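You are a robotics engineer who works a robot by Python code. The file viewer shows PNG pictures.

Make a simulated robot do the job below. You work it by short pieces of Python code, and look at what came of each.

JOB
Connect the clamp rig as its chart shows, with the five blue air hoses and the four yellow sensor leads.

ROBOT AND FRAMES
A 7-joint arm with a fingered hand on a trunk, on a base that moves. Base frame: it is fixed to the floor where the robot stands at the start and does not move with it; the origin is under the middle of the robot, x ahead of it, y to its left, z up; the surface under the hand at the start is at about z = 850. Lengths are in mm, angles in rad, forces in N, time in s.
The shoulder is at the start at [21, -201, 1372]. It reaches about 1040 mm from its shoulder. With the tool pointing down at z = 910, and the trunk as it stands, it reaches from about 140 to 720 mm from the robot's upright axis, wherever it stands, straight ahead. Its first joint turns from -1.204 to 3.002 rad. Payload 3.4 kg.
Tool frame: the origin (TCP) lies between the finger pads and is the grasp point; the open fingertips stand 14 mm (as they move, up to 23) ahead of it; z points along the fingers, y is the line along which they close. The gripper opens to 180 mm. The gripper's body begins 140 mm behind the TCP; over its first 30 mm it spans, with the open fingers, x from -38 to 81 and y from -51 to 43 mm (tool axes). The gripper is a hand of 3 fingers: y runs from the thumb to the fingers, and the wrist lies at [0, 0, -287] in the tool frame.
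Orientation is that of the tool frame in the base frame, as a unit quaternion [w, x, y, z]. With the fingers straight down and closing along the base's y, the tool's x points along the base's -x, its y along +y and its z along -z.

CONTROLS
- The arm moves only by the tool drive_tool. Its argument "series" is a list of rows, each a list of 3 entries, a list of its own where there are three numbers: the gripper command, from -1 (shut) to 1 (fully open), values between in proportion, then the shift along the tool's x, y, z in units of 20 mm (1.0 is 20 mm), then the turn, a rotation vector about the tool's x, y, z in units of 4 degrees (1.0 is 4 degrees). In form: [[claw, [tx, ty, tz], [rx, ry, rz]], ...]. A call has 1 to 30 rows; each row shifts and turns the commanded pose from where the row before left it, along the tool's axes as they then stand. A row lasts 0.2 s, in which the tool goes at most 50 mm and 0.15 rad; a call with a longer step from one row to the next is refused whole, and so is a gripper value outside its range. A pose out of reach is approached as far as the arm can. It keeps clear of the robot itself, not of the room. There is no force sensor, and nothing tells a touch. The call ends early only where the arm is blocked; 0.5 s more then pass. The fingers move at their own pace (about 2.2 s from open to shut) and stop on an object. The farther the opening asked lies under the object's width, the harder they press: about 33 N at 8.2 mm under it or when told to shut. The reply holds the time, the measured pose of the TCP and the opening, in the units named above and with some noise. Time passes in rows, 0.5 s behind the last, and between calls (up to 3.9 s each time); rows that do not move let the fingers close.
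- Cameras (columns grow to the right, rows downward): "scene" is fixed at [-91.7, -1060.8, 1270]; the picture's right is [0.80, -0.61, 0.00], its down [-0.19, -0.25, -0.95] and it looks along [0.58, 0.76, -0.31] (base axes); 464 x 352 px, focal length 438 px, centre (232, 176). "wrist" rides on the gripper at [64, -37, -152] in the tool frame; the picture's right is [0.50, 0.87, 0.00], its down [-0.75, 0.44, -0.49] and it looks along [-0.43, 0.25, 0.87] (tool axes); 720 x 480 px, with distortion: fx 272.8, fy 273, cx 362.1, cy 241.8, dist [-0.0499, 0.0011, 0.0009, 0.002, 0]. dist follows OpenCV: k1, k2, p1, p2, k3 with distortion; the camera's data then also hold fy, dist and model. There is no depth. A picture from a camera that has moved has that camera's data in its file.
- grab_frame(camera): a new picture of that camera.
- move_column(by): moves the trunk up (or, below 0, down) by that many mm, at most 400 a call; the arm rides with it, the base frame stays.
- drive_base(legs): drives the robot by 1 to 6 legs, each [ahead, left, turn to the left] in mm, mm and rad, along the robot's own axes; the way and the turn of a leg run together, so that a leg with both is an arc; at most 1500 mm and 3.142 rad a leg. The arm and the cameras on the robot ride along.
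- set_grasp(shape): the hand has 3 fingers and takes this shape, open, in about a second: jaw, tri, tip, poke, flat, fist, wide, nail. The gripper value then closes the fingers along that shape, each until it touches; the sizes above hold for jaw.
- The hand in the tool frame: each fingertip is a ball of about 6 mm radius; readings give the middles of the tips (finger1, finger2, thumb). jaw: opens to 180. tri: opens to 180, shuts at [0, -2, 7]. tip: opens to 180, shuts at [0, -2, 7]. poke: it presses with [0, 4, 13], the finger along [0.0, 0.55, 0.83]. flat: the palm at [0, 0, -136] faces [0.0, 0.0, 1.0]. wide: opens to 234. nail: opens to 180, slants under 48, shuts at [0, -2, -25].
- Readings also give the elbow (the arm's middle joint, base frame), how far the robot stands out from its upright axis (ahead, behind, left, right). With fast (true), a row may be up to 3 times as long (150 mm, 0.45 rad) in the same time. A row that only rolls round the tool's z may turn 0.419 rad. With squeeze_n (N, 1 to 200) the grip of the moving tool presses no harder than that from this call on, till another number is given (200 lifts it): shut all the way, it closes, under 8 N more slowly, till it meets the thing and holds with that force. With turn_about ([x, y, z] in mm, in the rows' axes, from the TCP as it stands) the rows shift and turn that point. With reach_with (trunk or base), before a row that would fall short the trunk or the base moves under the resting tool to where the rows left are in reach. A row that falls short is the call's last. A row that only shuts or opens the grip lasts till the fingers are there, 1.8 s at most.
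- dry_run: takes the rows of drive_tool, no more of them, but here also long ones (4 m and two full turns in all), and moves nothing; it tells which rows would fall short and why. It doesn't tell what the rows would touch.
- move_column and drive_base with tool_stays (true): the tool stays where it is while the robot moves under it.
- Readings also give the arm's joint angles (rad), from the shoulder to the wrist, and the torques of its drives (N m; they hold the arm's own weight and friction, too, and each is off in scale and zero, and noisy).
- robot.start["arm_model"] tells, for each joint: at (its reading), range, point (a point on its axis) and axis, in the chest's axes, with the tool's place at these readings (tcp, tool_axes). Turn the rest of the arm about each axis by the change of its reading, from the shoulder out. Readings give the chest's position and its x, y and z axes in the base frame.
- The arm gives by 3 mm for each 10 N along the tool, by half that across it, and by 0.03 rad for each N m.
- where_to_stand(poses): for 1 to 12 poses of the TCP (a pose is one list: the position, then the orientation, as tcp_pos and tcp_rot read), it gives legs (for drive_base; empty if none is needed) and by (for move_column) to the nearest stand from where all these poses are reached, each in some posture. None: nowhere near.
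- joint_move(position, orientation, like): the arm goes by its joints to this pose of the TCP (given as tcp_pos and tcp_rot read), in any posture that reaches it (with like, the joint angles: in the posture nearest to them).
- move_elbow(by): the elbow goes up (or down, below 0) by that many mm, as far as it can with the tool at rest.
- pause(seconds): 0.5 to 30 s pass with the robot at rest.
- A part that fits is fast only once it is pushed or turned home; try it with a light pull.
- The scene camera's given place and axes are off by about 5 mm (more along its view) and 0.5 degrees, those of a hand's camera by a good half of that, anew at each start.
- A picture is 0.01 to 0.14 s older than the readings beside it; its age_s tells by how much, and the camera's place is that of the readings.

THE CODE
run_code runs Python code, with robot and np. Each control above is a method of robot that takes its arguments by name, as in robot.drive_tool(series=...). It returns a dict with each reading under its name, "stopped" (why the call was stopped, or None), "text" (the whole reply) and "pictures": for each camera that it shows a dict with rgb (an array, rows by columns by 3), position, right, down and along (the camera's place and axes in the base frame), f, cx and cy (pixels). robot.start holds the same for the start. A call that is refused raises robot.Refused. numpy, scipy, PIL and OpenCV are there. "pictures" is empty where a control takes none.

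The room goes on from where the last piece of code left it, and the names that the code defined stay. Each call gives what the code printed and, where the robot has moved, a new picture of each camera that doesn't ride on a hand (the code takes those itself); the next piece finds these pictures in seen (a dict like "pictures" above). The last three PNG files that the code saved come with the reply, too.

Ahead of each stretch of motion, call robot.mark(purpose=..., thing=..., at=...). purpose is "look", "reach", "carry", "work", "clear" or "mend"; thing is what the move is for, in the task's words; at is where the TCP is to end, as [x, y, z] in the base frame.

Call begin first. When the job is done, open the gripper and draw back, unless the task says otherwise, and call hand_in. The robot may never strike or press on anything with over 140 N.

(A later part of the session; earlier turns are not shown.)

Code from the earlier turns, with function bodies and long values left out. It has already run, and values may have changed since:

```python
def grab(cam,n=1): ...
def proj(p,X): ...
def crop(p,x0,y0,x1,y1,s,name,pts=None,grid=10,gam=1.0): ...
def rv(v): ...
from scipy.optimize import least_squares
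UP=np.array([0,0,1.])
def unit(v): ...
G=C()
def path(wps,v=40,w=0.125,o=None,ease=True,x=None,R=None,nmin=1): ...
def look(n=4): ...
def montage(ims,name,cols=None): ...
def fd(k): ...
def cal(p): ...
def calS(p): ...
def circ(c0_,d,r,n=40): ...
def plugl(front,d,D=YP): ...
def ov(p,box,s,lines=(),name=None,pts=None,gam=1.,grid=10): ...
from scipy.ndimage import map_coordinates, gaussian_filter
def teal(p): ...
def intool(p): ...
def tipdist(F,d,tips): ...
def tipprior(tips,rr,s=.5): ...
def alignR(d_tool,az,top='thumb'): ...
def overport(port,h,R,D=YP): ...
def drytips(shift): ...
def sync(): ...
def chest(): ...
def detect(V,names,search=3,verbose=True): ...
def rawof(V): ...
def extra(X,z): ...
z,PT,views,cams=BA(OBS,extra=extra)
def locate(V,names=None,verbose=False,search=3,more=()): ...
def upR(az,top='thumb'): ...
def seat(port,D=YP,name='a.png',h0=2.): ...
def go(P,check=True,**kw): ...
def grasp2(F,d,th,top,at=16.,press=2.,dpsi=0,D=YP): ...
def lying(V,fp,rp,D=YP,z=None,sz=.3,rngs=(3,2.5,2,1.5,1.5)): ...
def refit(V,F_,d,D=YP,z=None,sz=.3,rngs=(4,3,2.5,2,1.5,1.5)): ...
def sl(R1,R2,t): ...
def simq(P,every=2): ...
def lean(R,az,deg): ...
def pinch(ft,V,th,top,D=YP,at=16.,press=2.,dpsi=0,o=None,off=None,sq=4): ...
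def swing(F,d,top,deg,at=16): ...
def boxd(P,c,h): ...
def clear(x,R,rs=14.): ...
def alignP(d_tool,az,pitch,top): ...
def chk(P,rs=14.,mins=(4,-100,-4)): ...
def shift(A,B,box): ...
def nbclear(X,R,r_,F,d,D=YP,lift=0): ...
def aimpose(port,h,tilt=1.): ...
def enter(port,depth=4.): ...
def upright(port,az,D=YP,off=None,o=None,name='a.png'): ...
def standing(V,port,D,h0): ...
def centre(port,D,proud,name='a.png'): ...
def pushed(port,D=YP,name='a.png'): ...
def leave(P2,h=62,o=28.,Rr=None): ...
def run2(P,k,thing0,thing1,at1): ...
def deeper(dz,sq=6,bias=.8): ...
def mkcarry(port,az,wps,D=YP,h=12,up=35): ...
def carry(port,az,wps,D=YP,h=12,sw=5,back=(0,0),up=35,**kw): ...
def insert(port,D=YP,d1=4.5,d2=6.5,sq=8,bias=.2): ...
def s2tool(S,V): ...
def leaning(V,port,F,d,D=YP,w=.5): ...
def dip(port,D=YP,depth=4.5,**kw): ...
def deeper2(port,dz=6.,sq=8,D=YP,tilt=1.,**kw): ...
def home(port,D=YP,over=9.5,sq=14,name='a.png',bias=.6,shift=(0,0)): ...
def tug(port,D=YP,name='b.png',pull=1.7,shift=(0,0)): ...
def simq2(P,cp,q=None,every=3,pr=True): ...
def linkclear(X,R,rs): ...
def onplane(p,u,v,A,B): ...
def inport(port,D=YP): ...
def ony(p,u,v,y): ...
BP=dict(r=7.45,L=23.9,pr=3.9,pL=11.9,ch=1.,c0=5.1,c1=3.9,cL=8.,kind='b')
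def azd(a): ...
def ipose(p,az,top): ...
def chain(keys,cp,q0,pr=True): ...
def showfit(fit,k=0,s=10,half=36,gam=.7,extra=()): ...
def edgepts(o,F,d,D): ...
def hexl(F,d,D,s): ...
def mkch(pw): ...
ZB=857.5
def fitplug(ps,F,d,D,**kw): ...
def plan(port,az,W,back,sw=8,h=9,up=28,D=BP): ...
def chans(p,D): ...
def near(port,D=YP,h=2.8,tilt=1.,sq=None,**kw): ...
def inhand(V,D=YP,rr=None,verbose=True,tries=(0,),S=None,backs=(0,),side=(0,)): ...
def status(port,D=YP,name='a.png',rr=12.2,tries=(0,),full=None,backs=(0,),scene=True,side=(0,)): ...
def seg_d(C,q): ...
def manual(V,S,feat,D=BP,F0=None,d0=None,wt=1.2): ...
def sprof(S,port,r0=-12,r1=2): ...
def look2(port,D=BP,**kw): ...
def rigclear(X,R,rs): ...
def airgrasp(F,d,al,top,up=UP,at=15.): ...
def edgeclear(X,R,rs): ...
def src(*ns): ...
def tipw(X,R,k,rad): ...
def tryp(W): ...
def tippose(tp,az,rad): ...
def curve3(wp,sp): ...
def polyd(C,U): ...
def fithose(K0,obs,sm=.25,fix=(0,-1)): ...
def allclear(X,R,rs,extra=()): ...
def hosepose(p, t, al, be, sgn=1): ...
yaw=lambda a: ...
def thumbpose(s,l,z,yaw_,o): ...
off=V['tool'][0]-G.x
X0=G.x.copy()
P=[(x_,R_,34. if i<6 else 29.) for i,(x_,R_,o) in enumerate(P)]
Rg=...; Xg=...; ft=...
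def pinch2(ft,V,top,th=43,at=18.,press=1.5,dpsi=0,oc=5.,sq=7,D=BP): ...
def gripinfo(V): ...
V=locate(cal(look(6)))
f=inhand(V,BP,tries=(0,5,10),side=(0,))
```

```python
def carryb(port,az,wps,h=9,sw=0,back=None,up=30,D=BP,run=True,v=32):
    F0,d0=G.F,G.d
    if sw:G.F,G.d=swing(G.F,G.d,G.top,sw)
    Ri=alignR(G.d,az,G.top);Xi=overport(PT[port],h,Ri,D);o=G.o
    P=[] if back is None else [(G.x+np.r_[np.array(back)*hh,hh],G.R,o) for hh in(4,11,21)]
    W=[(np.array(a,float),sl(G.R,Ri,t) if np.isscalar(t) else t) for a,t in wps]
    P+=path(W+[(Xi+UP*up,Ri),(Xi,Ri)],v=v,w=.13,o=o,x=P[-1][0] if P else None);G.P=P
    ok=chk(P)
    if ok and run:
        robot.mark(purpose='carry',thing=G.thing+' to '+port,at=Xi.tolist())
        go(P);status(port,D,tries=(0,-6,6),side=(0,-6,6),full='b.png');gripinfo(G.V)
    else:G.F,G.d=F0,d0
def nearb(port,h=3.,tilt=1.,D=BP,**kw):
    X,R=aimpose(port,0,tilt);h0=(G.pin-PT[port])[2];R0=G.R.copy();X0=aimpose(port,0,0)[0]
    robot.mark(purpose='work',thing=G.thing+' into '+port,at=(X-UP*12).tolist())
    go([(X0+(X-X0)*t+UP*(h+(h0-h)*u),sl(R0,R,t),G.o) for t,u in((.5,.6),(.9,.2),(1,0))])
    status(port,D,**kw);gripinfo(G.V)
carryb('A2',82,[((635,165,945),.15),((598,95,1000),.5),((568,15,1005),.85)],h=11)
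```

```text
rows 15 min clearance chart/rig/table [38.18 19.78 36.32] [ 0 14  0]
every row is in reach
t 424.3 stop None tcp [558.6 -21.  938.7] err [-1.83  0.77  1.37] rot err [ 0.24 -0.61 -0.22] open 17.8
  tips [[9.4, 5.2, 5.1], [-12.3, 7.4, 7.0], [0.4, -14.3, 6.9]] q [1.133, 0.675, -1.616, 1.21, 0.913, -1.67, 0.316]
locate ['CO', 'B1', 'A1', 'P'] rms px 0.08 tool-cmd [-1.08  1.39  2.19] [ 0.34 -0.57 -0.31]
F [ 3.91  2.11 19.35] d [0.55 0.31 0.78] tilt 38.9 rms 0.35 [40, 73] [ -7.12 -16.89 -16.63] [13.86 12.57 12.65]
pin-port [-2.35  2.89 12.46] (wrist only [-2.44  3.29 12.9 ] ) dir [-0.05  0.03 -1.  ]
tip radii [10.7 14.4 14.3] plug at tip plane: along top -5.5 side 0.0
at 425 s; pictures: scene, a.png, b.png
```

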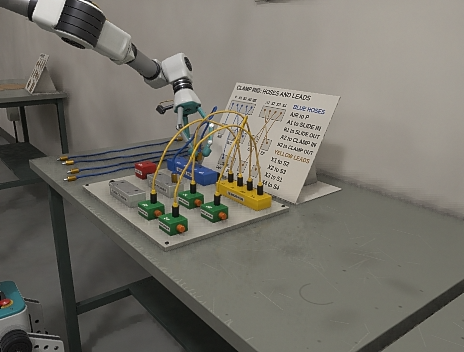

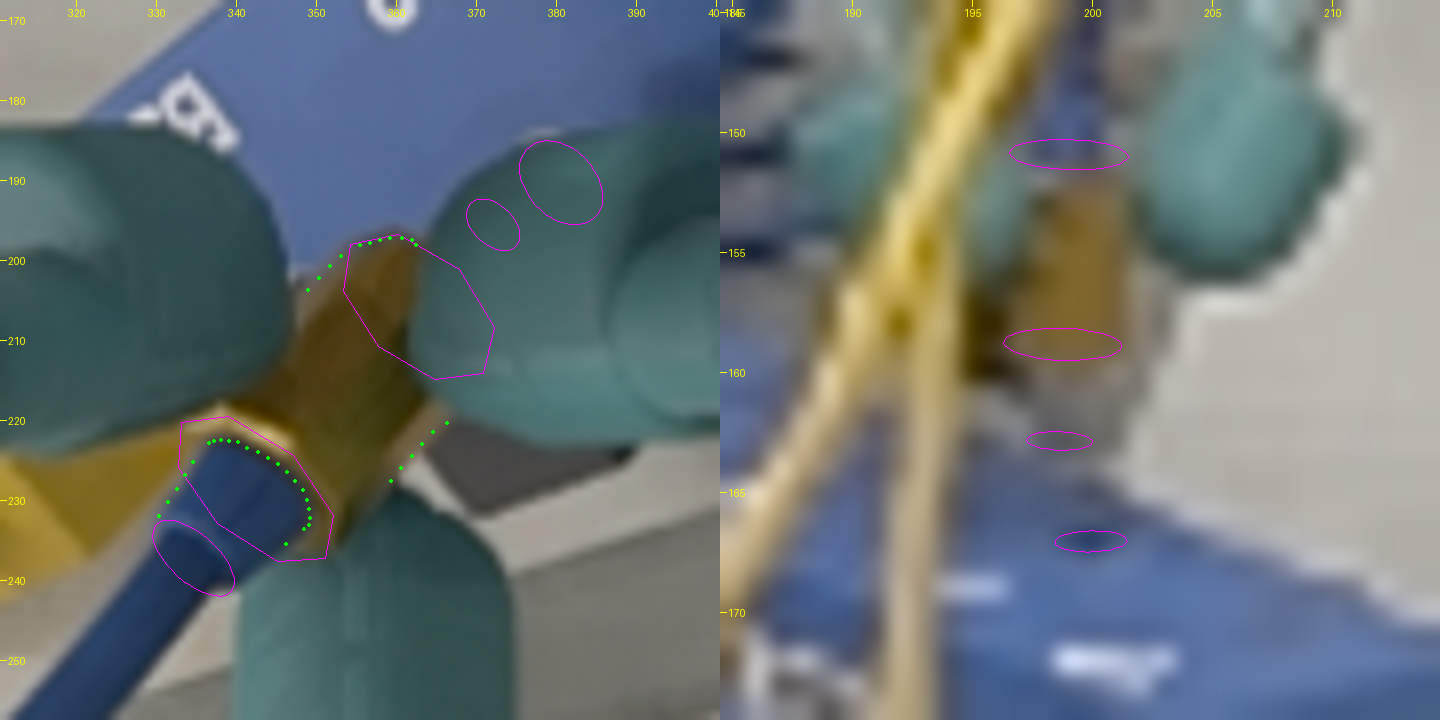

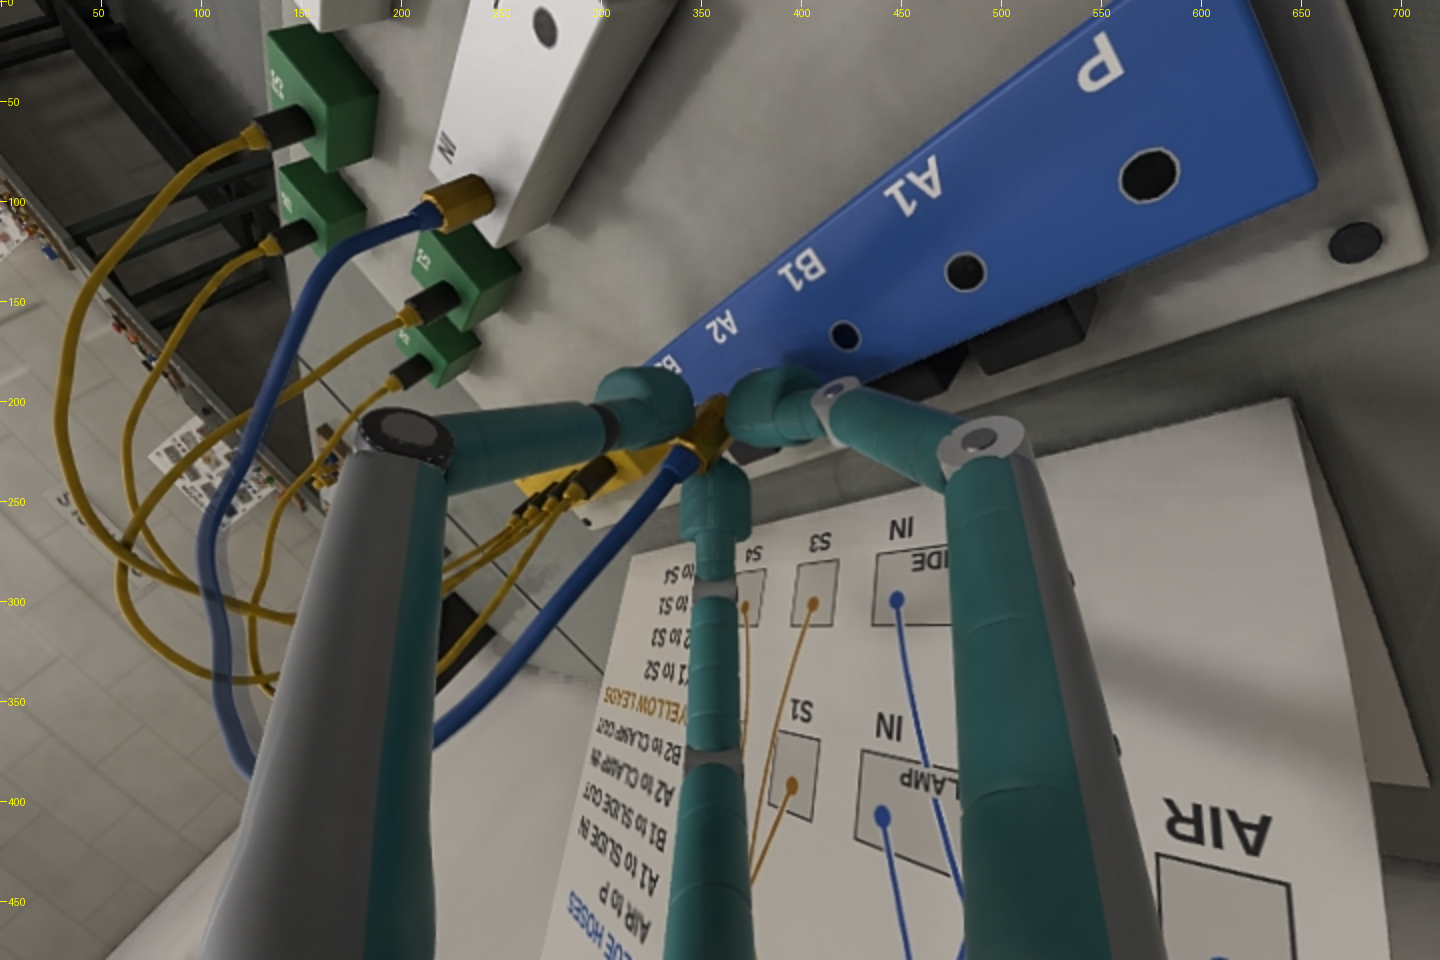

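```python
G.pin=(G.pin+G.ft['pin1'])/2
nearb('A2',h=3.,tilt=.8,side=(0,-4,4))
S=calS(grab('scene',48));u=proj(S,PT['A2'])[0].round();x,R=G.V['tool']
montage([crop(S,int(u[0]-10),int(u[1]-18),int(u[0]+10),int(u[1]+5),32,None,grid=2,gam=.8),ov(S,(u[0]-10,u[1]-18,u[0]+10,u[1]+5),32,plugl(x+R@G.F,R@G.d,BP)+[circ(PT['A2'],UP,4.3)],gam=.8,grid=2)],'b.png')
```

```text
t 426.0 stop None tcp [561.  -23.2 930.1] err [-0.71  0.99  2.53] rot err [ 0.14 -0.49 -0.23] open 17.8
  tips [[8.2, 5.4, 6.1], [-11.7, 6.6, 6.7], [0.4, -14.3, 6.9]] q [1.114, 0.674, -1.627, 1.213, 0.874, -1.648, 0.356]
locate ['CO', 'B1', 'A1', 'P'] rms px 0.11 tool-cmd [-1.27  1.44  2.82] [ 0.08 -0.48 -0.33]
F [ 4.04  2.54 19.38] d [0.56 0.32 0.76] tilt 40.2 rms 0.2 [38, 47] [ -6.9  -17.26 -16.91] [12.42 11.29 12.91]
pin-port [0.22 0.14 3.23] (wrist only [ 0.23 -0.19  3.18] ) dir [-0.    0.02 -1.  ]
tip radii [ 9.8 13.4 14.3] plug at tip plane: along top -5.7 side 0.3
at 426 s; pictures: scene, a.png, b.png
```

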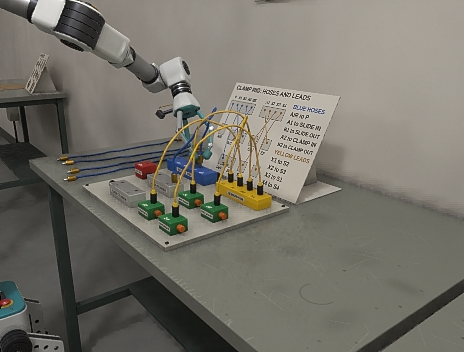

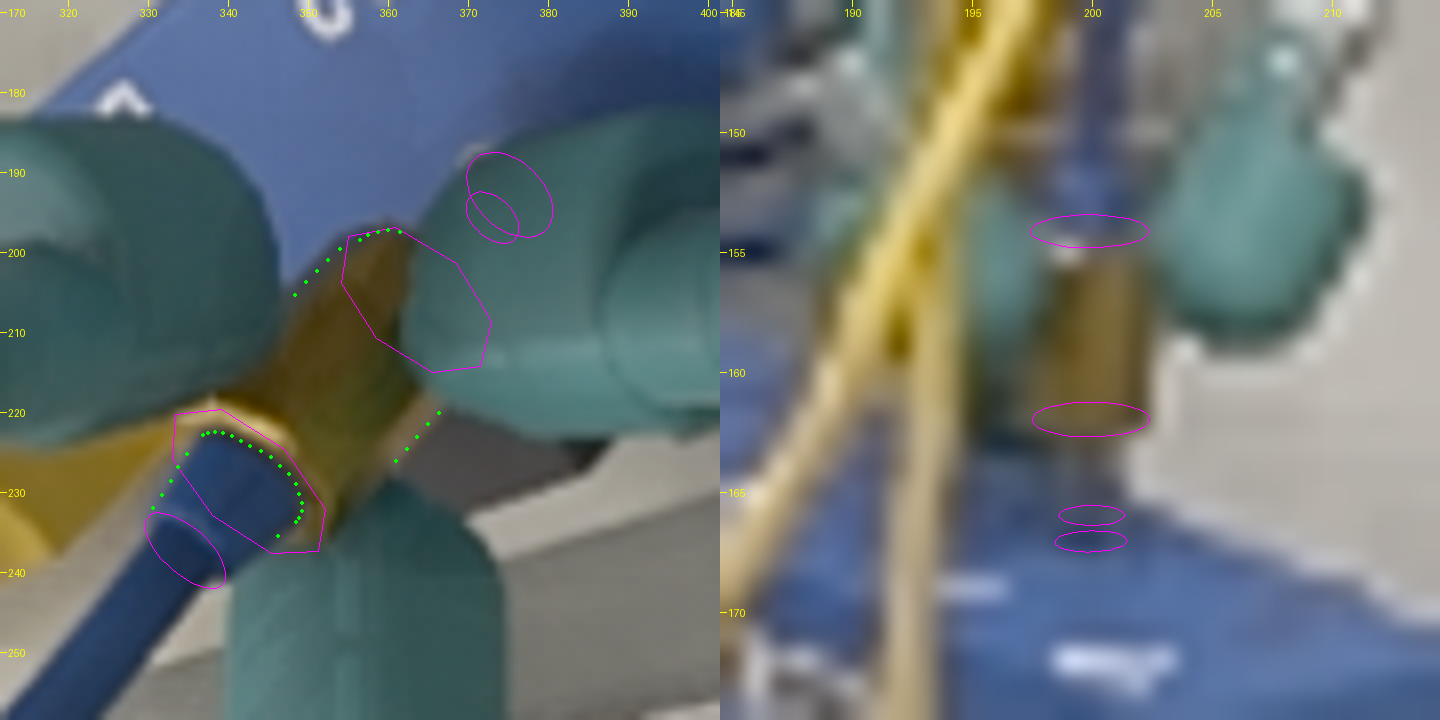

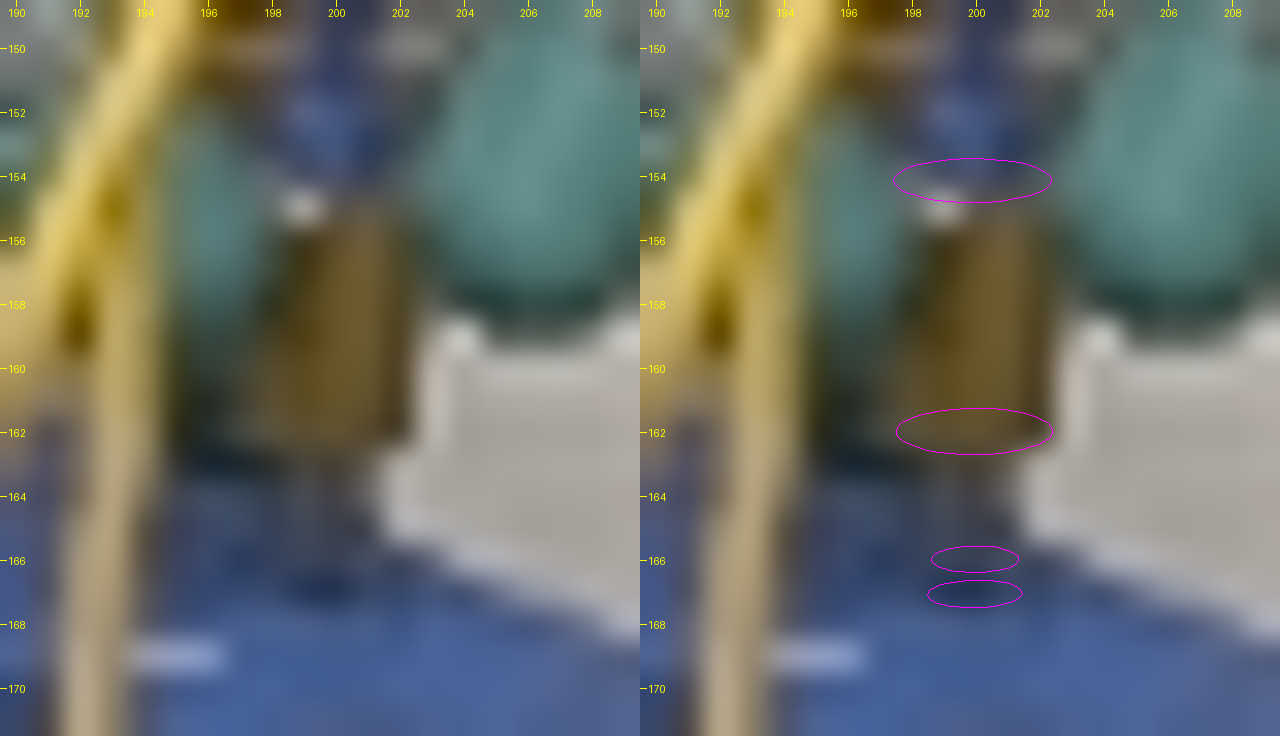

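```python
def imshift(A,B,box=(325,212,356,245)):
    x0,y0,x1,y1=box;a=A['rgb'].astype(np.float32);b=B['rgb'].astype(np.float32)
    f=lambda im:(im[...,2]-im[...,0])/(im.sum(2)+40)
    a,b=f(a),f(b);yy,xx=np.mgrid[y0:y1,x0:x1];T=a[y0:y1,x0:x1]
    s=least_squares(lambda z:(map_coordinates(b,[yy+z[1],xx+z[0]],order=1)-T).ravel(),[0,0],diff_step=None,x_scale=1.);return s.x
def down(port,dz,sh=(0,0),D=BP,sq=None,fr=(.2,.55,.85,1),**kw):
    V0=G.V;o0=V0['tool'][0]-G.x;F0=G.F.copy()
    go([(G.x+np.r_[np.array(sh)*min(1,2*t),-dz*t],G.R,G.o) for t in fr],**({} if sq is None else dict(squeeze_n=sq)))
    status(port,D,backs=(0,2),**kw);gripinfo(G.V)
    print('deflection change',(G.V['tool'][0]-G.x-o0).round(1),'plug shift px',imshift(V0,G.V).round(1))
    montage([crop(v,320,175,390,245,10,None,gam=.7) for v in(V0,G.V)],'b.png')
down('A2',6.7,(-.25,0))
```

```text
t 427.0 stop None tcp [560.2 -22.9 924. ] err [-1.26  1.29  3.13] rot err [ 0.14 -0.49 -0.23] open 19.2
  tips [[9.3, 4.6, 5.4], [-13.1, 5.7, 7.6], [-0.2, -13.2, 5.8]] q [1.103, 0.667, -1.628, 1.199, 0.869, -1.635, 0.358]
locate ['CO', 'B1', 'A1', 'P'] rms px 0.12 tool-cmd [-1.6   1.49  2.83] [ 0.01 -0.5  -0.31]
F [ 2.87  2.2  18.11] d [0.59 0.33 0.74] tilt 42.4 rms 0.18 [35, 53] [ -4.82 -15.96 -16.02] [13.62 11.09 11.9 ]
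pin-port [ 0.05  0.44 -1.71] (wrist only [-0.05  0.37 -1.11] ) dir [ 0.01  0.06 -1.  ]
tip radii [10.4 14.3 13.2] plug at tip plane: along top -6.6 side 0.5
deflection change [-0.3  0.   0. ] plug shift px [-2.5  2.2]
at 427 s; pictures: scene, a.png, b.png
```

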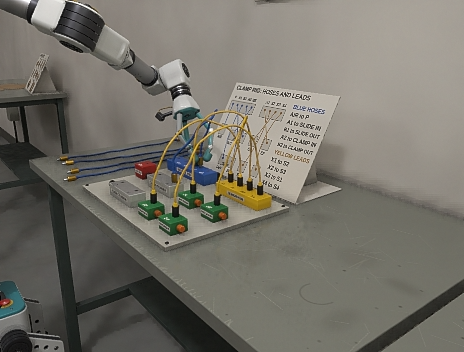

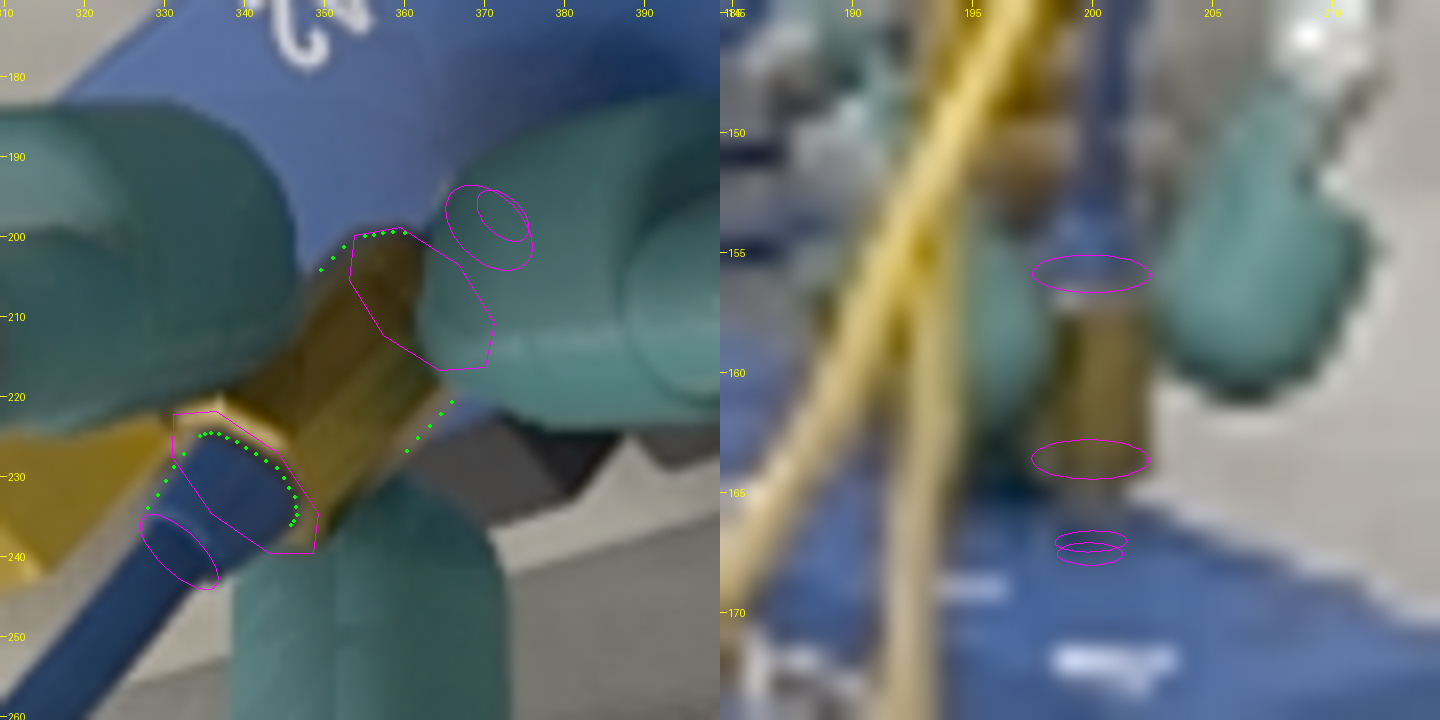

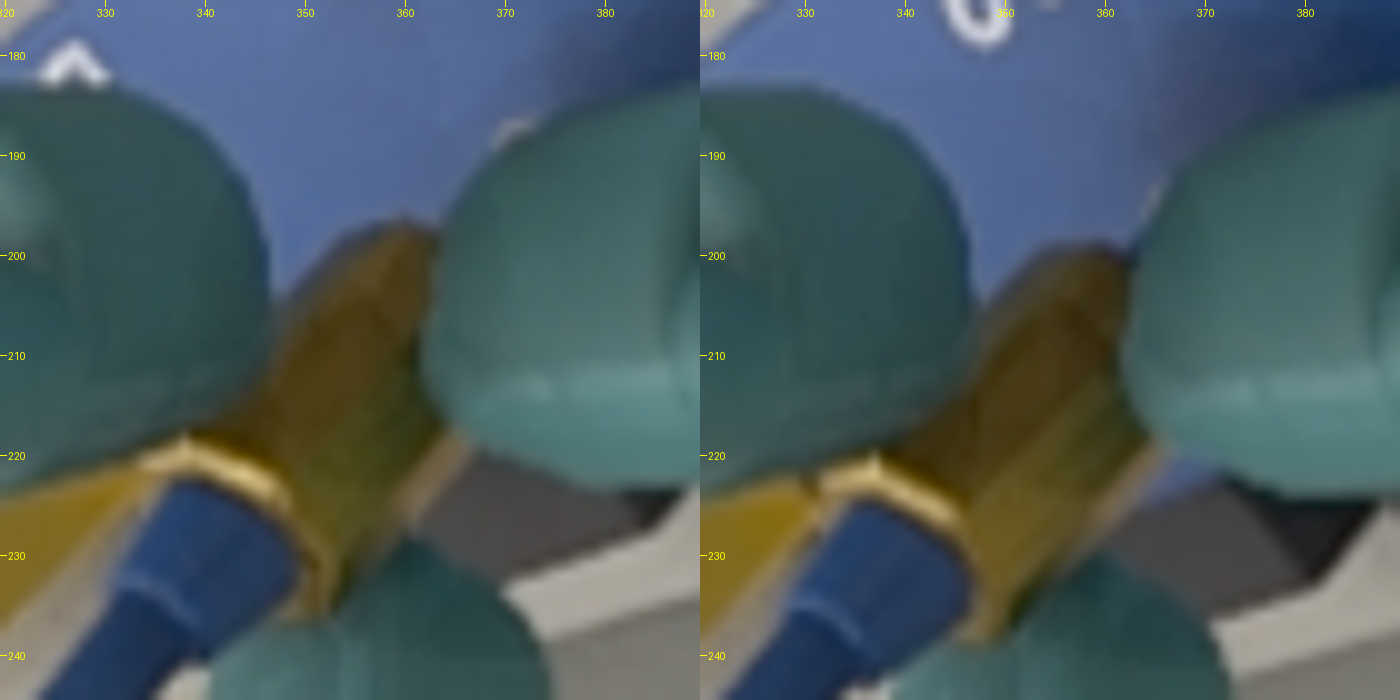

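```python
down('A2',4.,(0,1.3),sq=12,fr=(0,.25,.6,.9,1))
```

```text
t 428.8 stop None tcp [559.4 -20.3 919.6] err [-2.06  2.59  2.73] rot err [ 0.09 -0.7  -0.06] open 16.9
  tips [[4.8, 3.2, 4.2], [-11.1, 8.6, 7.5], [0.4, -9.7, 5.9]] q [1.098, 0.663, -1.627, 1.196, 0.867, -1.63, 0.36]
locate ['CO', 'B1', 'A1', 'P'] rms px 0.11 tool-cmd [-1.77  3.21  3.82] [ 0.   -0.64 -0.24]
F [-0.48  2.16 19.1 ] d [0.5  0.29 0.82] tilt 35.4 rms 0.27 [28, 65] [ -9.19 -12.94 -13.72] [12.9  11.01 11.28]
pin-port [ 0.78 -1.16 -3.63] (wrist only [ 0.83 -1.08 -4.21] ) dir [-0.01 -0.06 -1.  ]
tip radii [ 5.8 14.   9.7] plug at tip plane: along top -7.9 side 2.1
deflection change [-0.2  1.7  1. ] plug shift px [0.5 3.1]
at 429 s; pictures: scene, a.png, b.png
```

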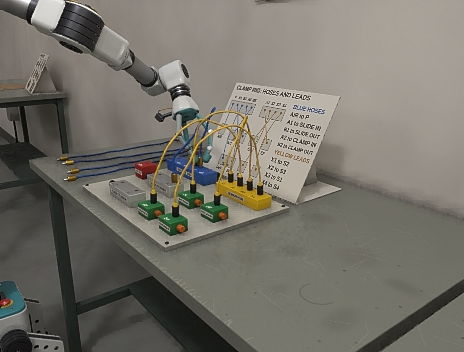

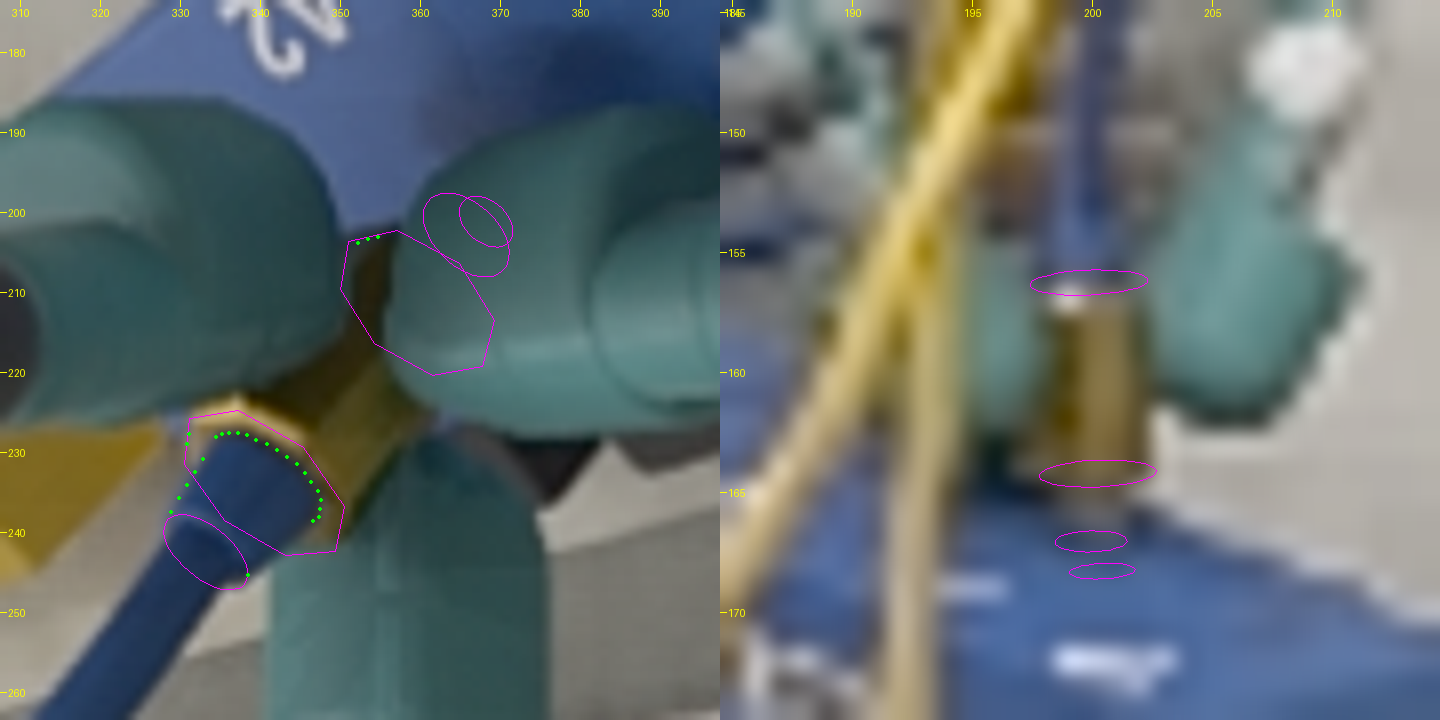

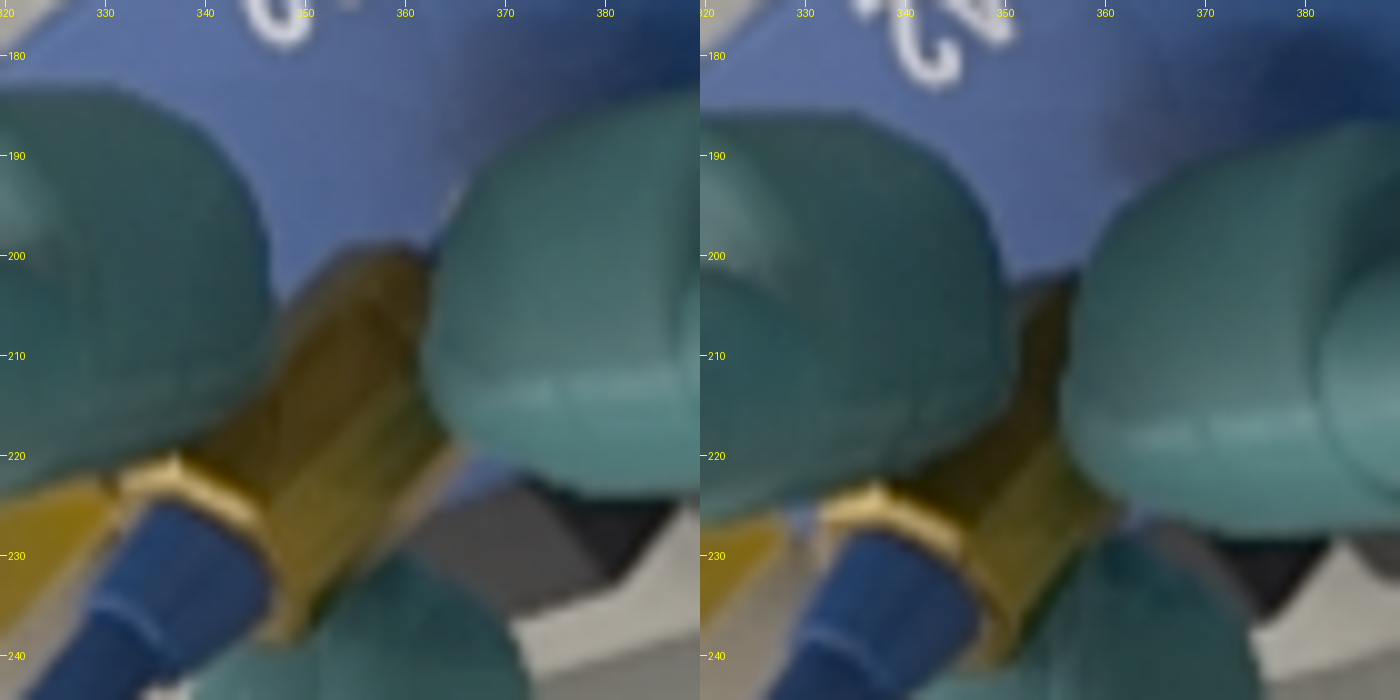

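```python
Sa=calS(grab('scene',48));V0=G.V;o0=V0['tool'][0]-G.x
go([(G.x,G.R,G.o)]*2,squeeze_n=7)
status('A2',BP,backs=(0,2),tries=(0,-5));gripinfo(G.V);print('deflection change',(G.V['tool'][0]-G.x-o0).round(1),'plug shift px',imshift(V0,G.V).round(1))
Sb=calS(grab('scene',48))
montage([crop(v,320,175,390,245,9,None,gam=.7) for v in(V0,G.V)]+[crop(s,190,150,210,170,31,None,grid=2,gam=.8) for s in(Sa,Sb)],'b.png',2)
```

```text
t 429.8 stop None tcp [560.2 -19.9 919.6] err [-1.26  2.99  2.73] rot err [ 0.06 -0.55 -0.11] open 17.3
  tips [[4.8, 3.2, 4.2], [-11.6, 6.8, 6.8], [-0.4, -12.0, 5.8]] q [1.098, 0.663, -1.627, 1.194, 0.867, -1.628, 0.36]
locate ['CO', 'B1', 'A1', 'P'] rms px 0.10 tool-cmd [-2.19  2.51  3.33] [ 0.06 -0.56 -0.25]
F [-0.27  1.87 18.13] d [0.52 0.33 0.79] tilt 38.2 rms 0.34 [29, 55] [ -7.86 -13.15 -14.38] [12.63 10.39 11.72]
pin-port [ 0.57 -0.64 -3.42] (wrist only [ 0.33 -2.45 -3.14] ) dir [ 0.03 -0.02 -1.  ]
tip radii [ 5.8 13.4 12. ] plug at tip plane: along top -8.0 side 1.3
deflection change [-0.4 -0.7 -0.5] plug shift px [-1.8 -0.5]
at 430 s; pictures: scene, a.png, b.png
```

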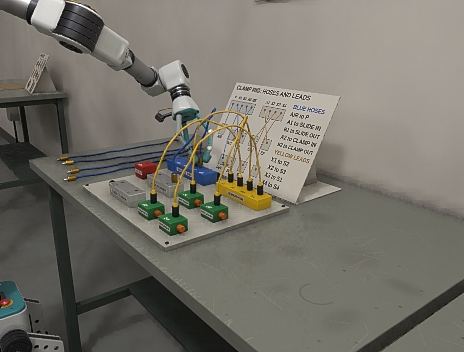

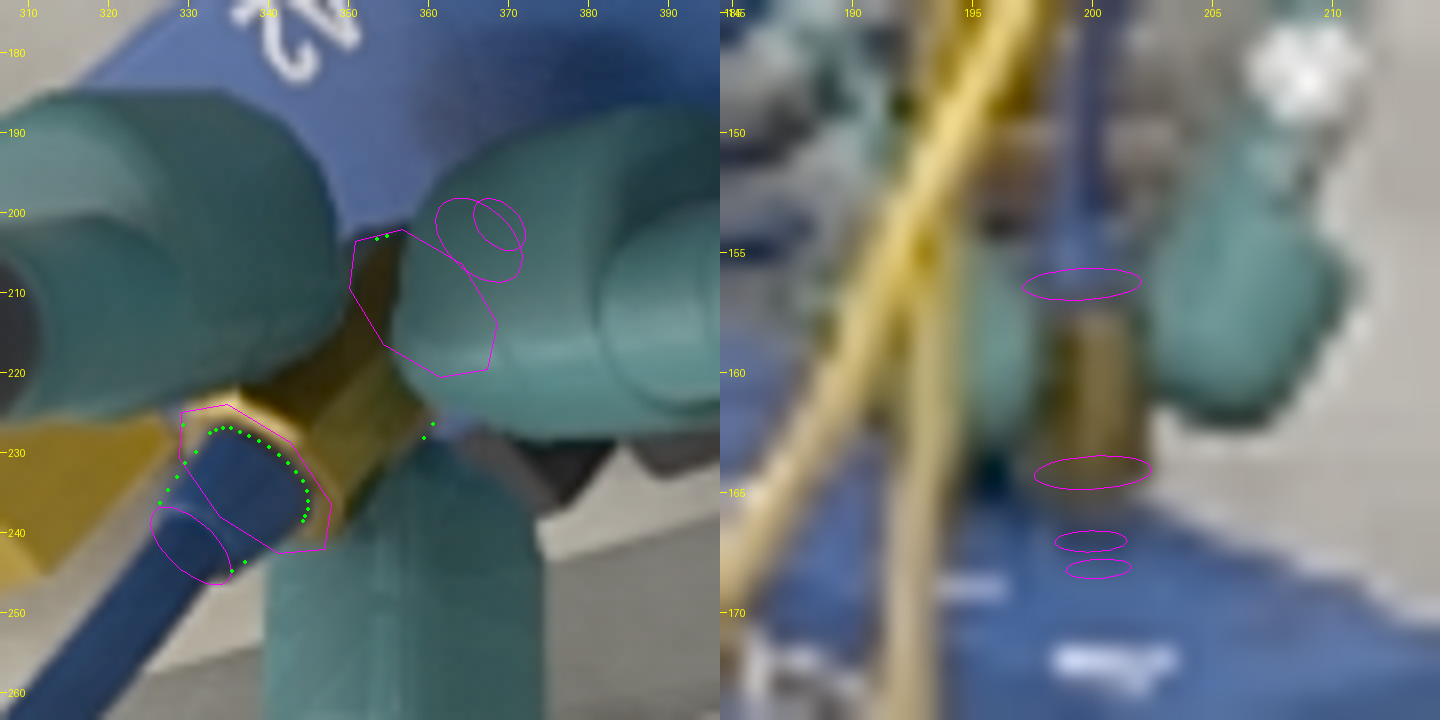

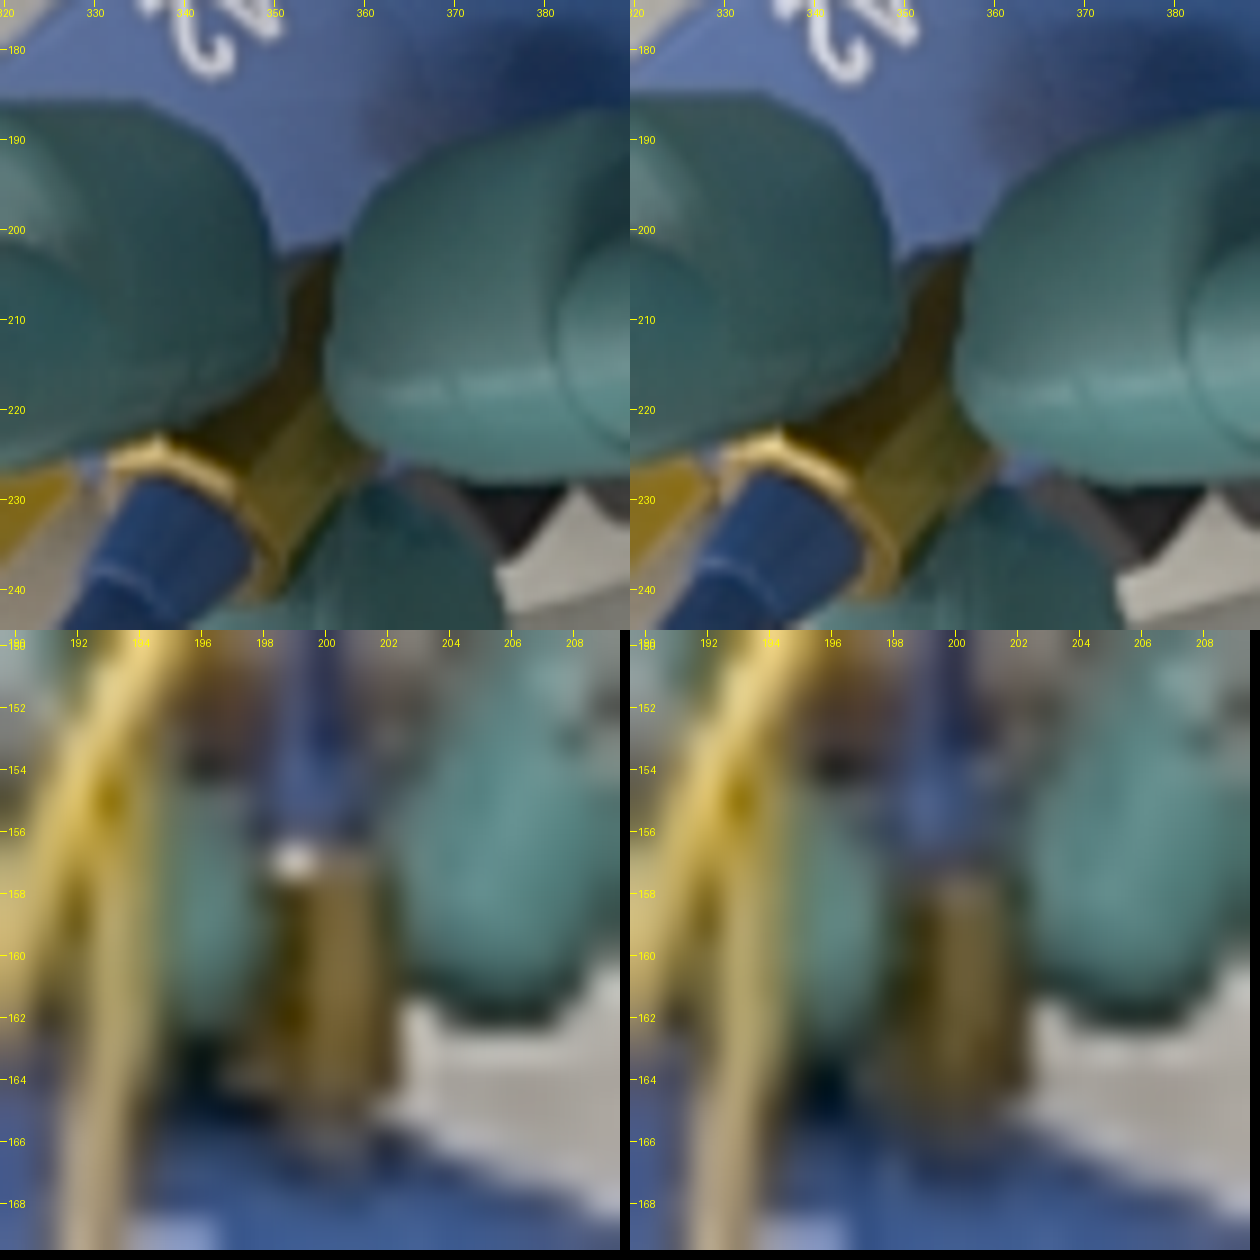

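```python
def rock(port,dz,deg,sh=(0,0),s=14.,D=BP,fr=(.2,.55,.85,1),**kw):
    V0=G.V;x,R=V0['tool'];o0=x-G.x;pp=x+R@(G.F-G.d*s);ax=unit(np.cross(R[:,2],-UP));P=[]
    for t in fr:
        dR=rv(ax*np.radians(deg*t));P.append((pp+dR@(x-pp)-o0+np.r_[np.array(sh)*t,-dz*t],dR@G.R,G.o))
    go(P);G.F,G.d=swing(G.F,G.d,G.top,deg,s)
    status(port,D,backs=(0,2),**kw);gripinfo(G.V)
    print('deflection change',(G.V['tool'][0]-G.x-o0).round(1),'plug shift px',imshift(V0,G.V).round(1))
    S=calS(grab('scene',48));u=proj(S,PT[port])[0].round()
    montage([crop(v,320,175,390,245,7,None,gam=.7) for v in(V0,G.V)]+[crop(S,u[0]-10,u[1]-17,u[0]+10,u[1]+3,24,None,grid=2,gam=.8)],'b.png')
rock('A2',3.5,6,(.6,-.3))
```

```text
t 431.3 stop None tcp [558.9 -22.8 918.2] err [-3.14  0.51  3.72] rot err [ 0.01 -0.57 -0.06] open 16.7
  tips [[4.7, 4.0, 5.5], [-11.6, 6.8, 6.8], [-0.4, -12.0, 5.8]] q [1.105, 0.719, -1.602, 1.236, 0.925, -1.564, 0.332]
locate ['CO', 'B1', 'A1', 'P'] rms px 0.11 tool-cmd [-2.58  1.35  4.05] [ 0.07 -0.57 -0.21]
F [-1.04  0.72 18.4 ] d [0.5  0.29 0.82] tilt 35.0 rms 0.3 [31, 38] [ -6.78 -12.99 -13.66] [12.81 10.68 11.59]
pin-port [ 0.05 -1.06 -5.71] (wrist only [ 0.16 -1.57 -6.02] ) dir [ 0.01  0.03 -1.  ]
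tip radii [ 6.2 13.4 12. ] plug at tip plane: along top -8.5 side 1.1
deflection change [-0.4 -1.2  0.7] plug shift px [0.2 0.4]
at 432 s; pictures: scene, a.png, b.png
```

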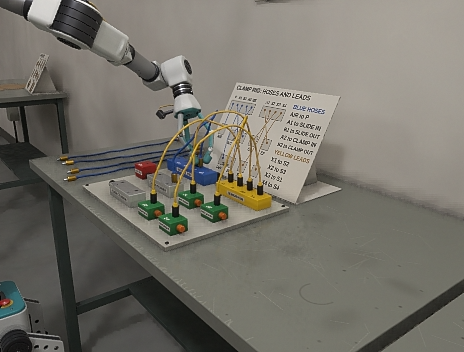

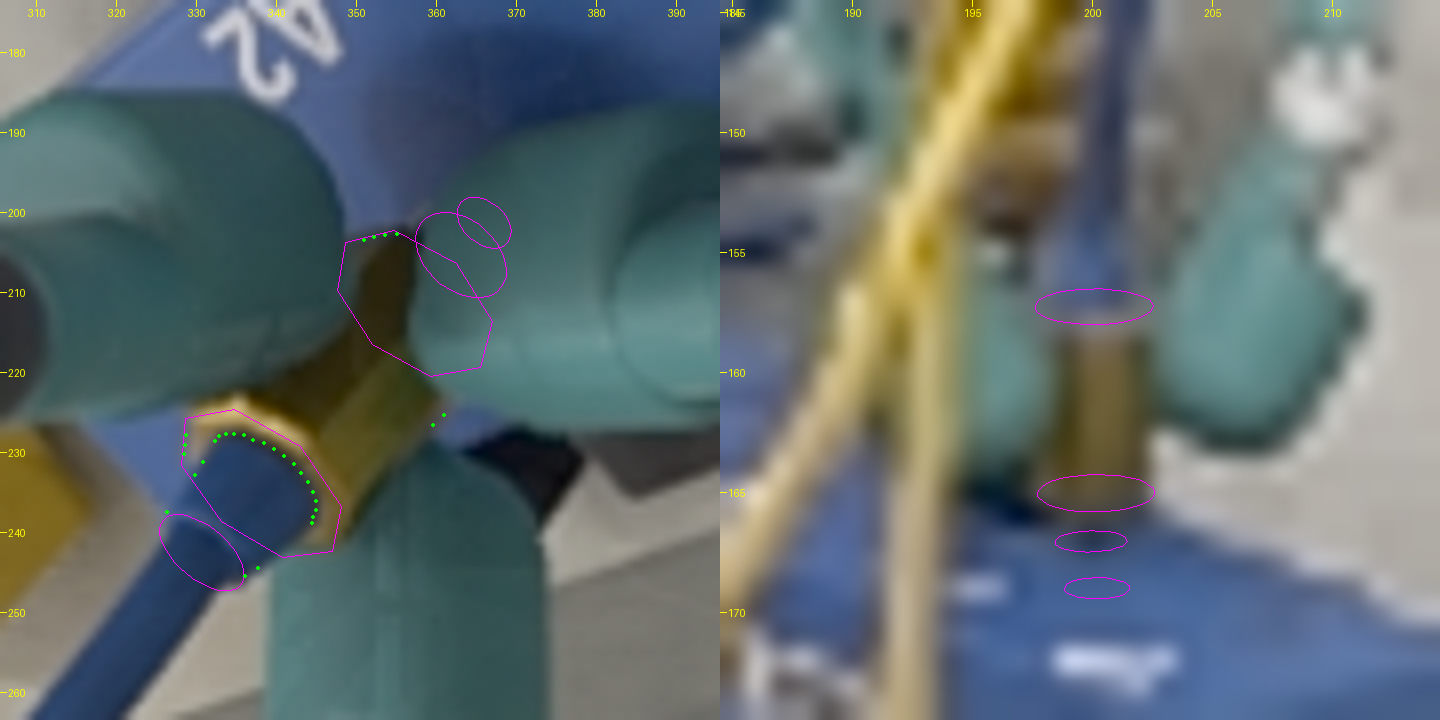

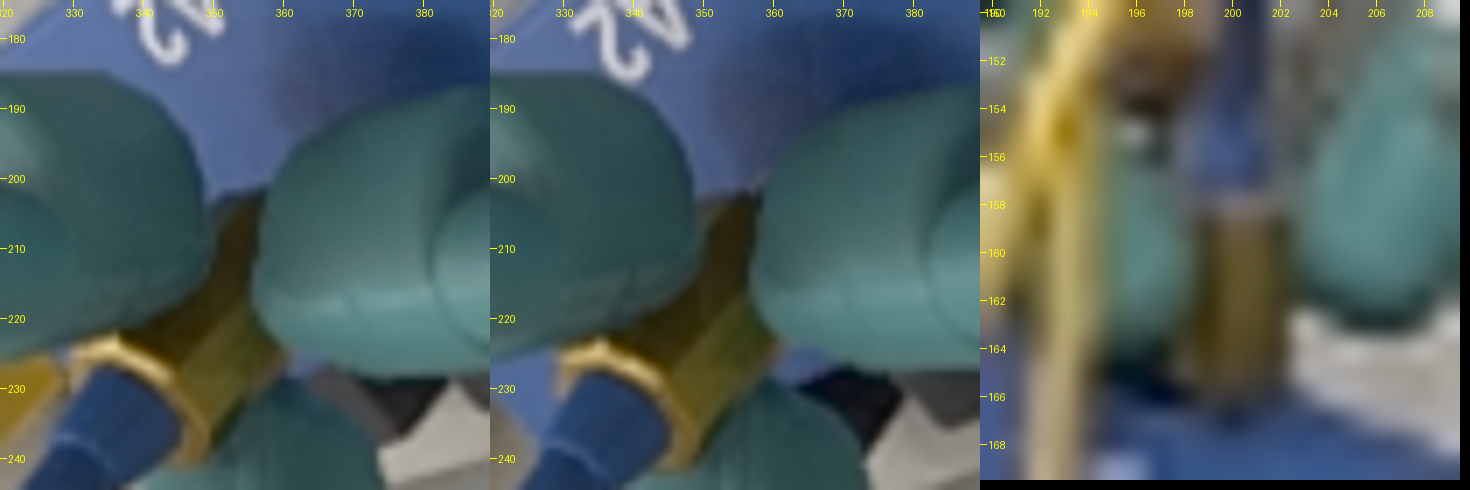

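```python
rock('A2',3.,2,(0,.5),s=13.);inport('A2',BP)
```

```text
t 433.1 stop None tcp [559.6 -21.1 914.4] err [-2.43  1.79  2.54] rot err [ 0.09 -0.62 -0.09] open 17.0
  tips [[5.6, 2.4, 3.9], [-11.6, 6.8, 6.8], [-0.4, -12.0, 5.8]] q [1.101, 0.73, -1.585, 1.243, 0.941, -1.543, 0.319]
locate ['CO', 'B1', 'A1', 'P'] rms px 0.09 tool-cmd [-1.59  2.35  4.21] [-0.08 -0.56 -0.23]
F [-2.35 -1.11 16.73] d [0.46 0.21 0.86] tilt 30.3 rms 0.31 [31, 44] [ -6.7  -11.15 -10.84] [13.97 11.06 11.15]
pin-port [-0.64 -0.37 -6.  ] (wrist only [-0.75 -0.33 -6.1 ] ) dir [-0.05 -0.01 -1.  ]
tip radii [ 6.1 13.4 12. ] plug at tip plane: along top -8.2 side 0.7
deflection change [1.  1.  0.2] plug shift px [-1.2  2.3]
in port: pin [-0.64 -0.15 -6.08] dir [-0.05  0.   -1.  ] [33] 0.36 (array([ -6.66, -11.24, -10.88]), array([13.91, 11.05, 11.16]))
at 433 s; pictures: scene, a.png, b.png
```

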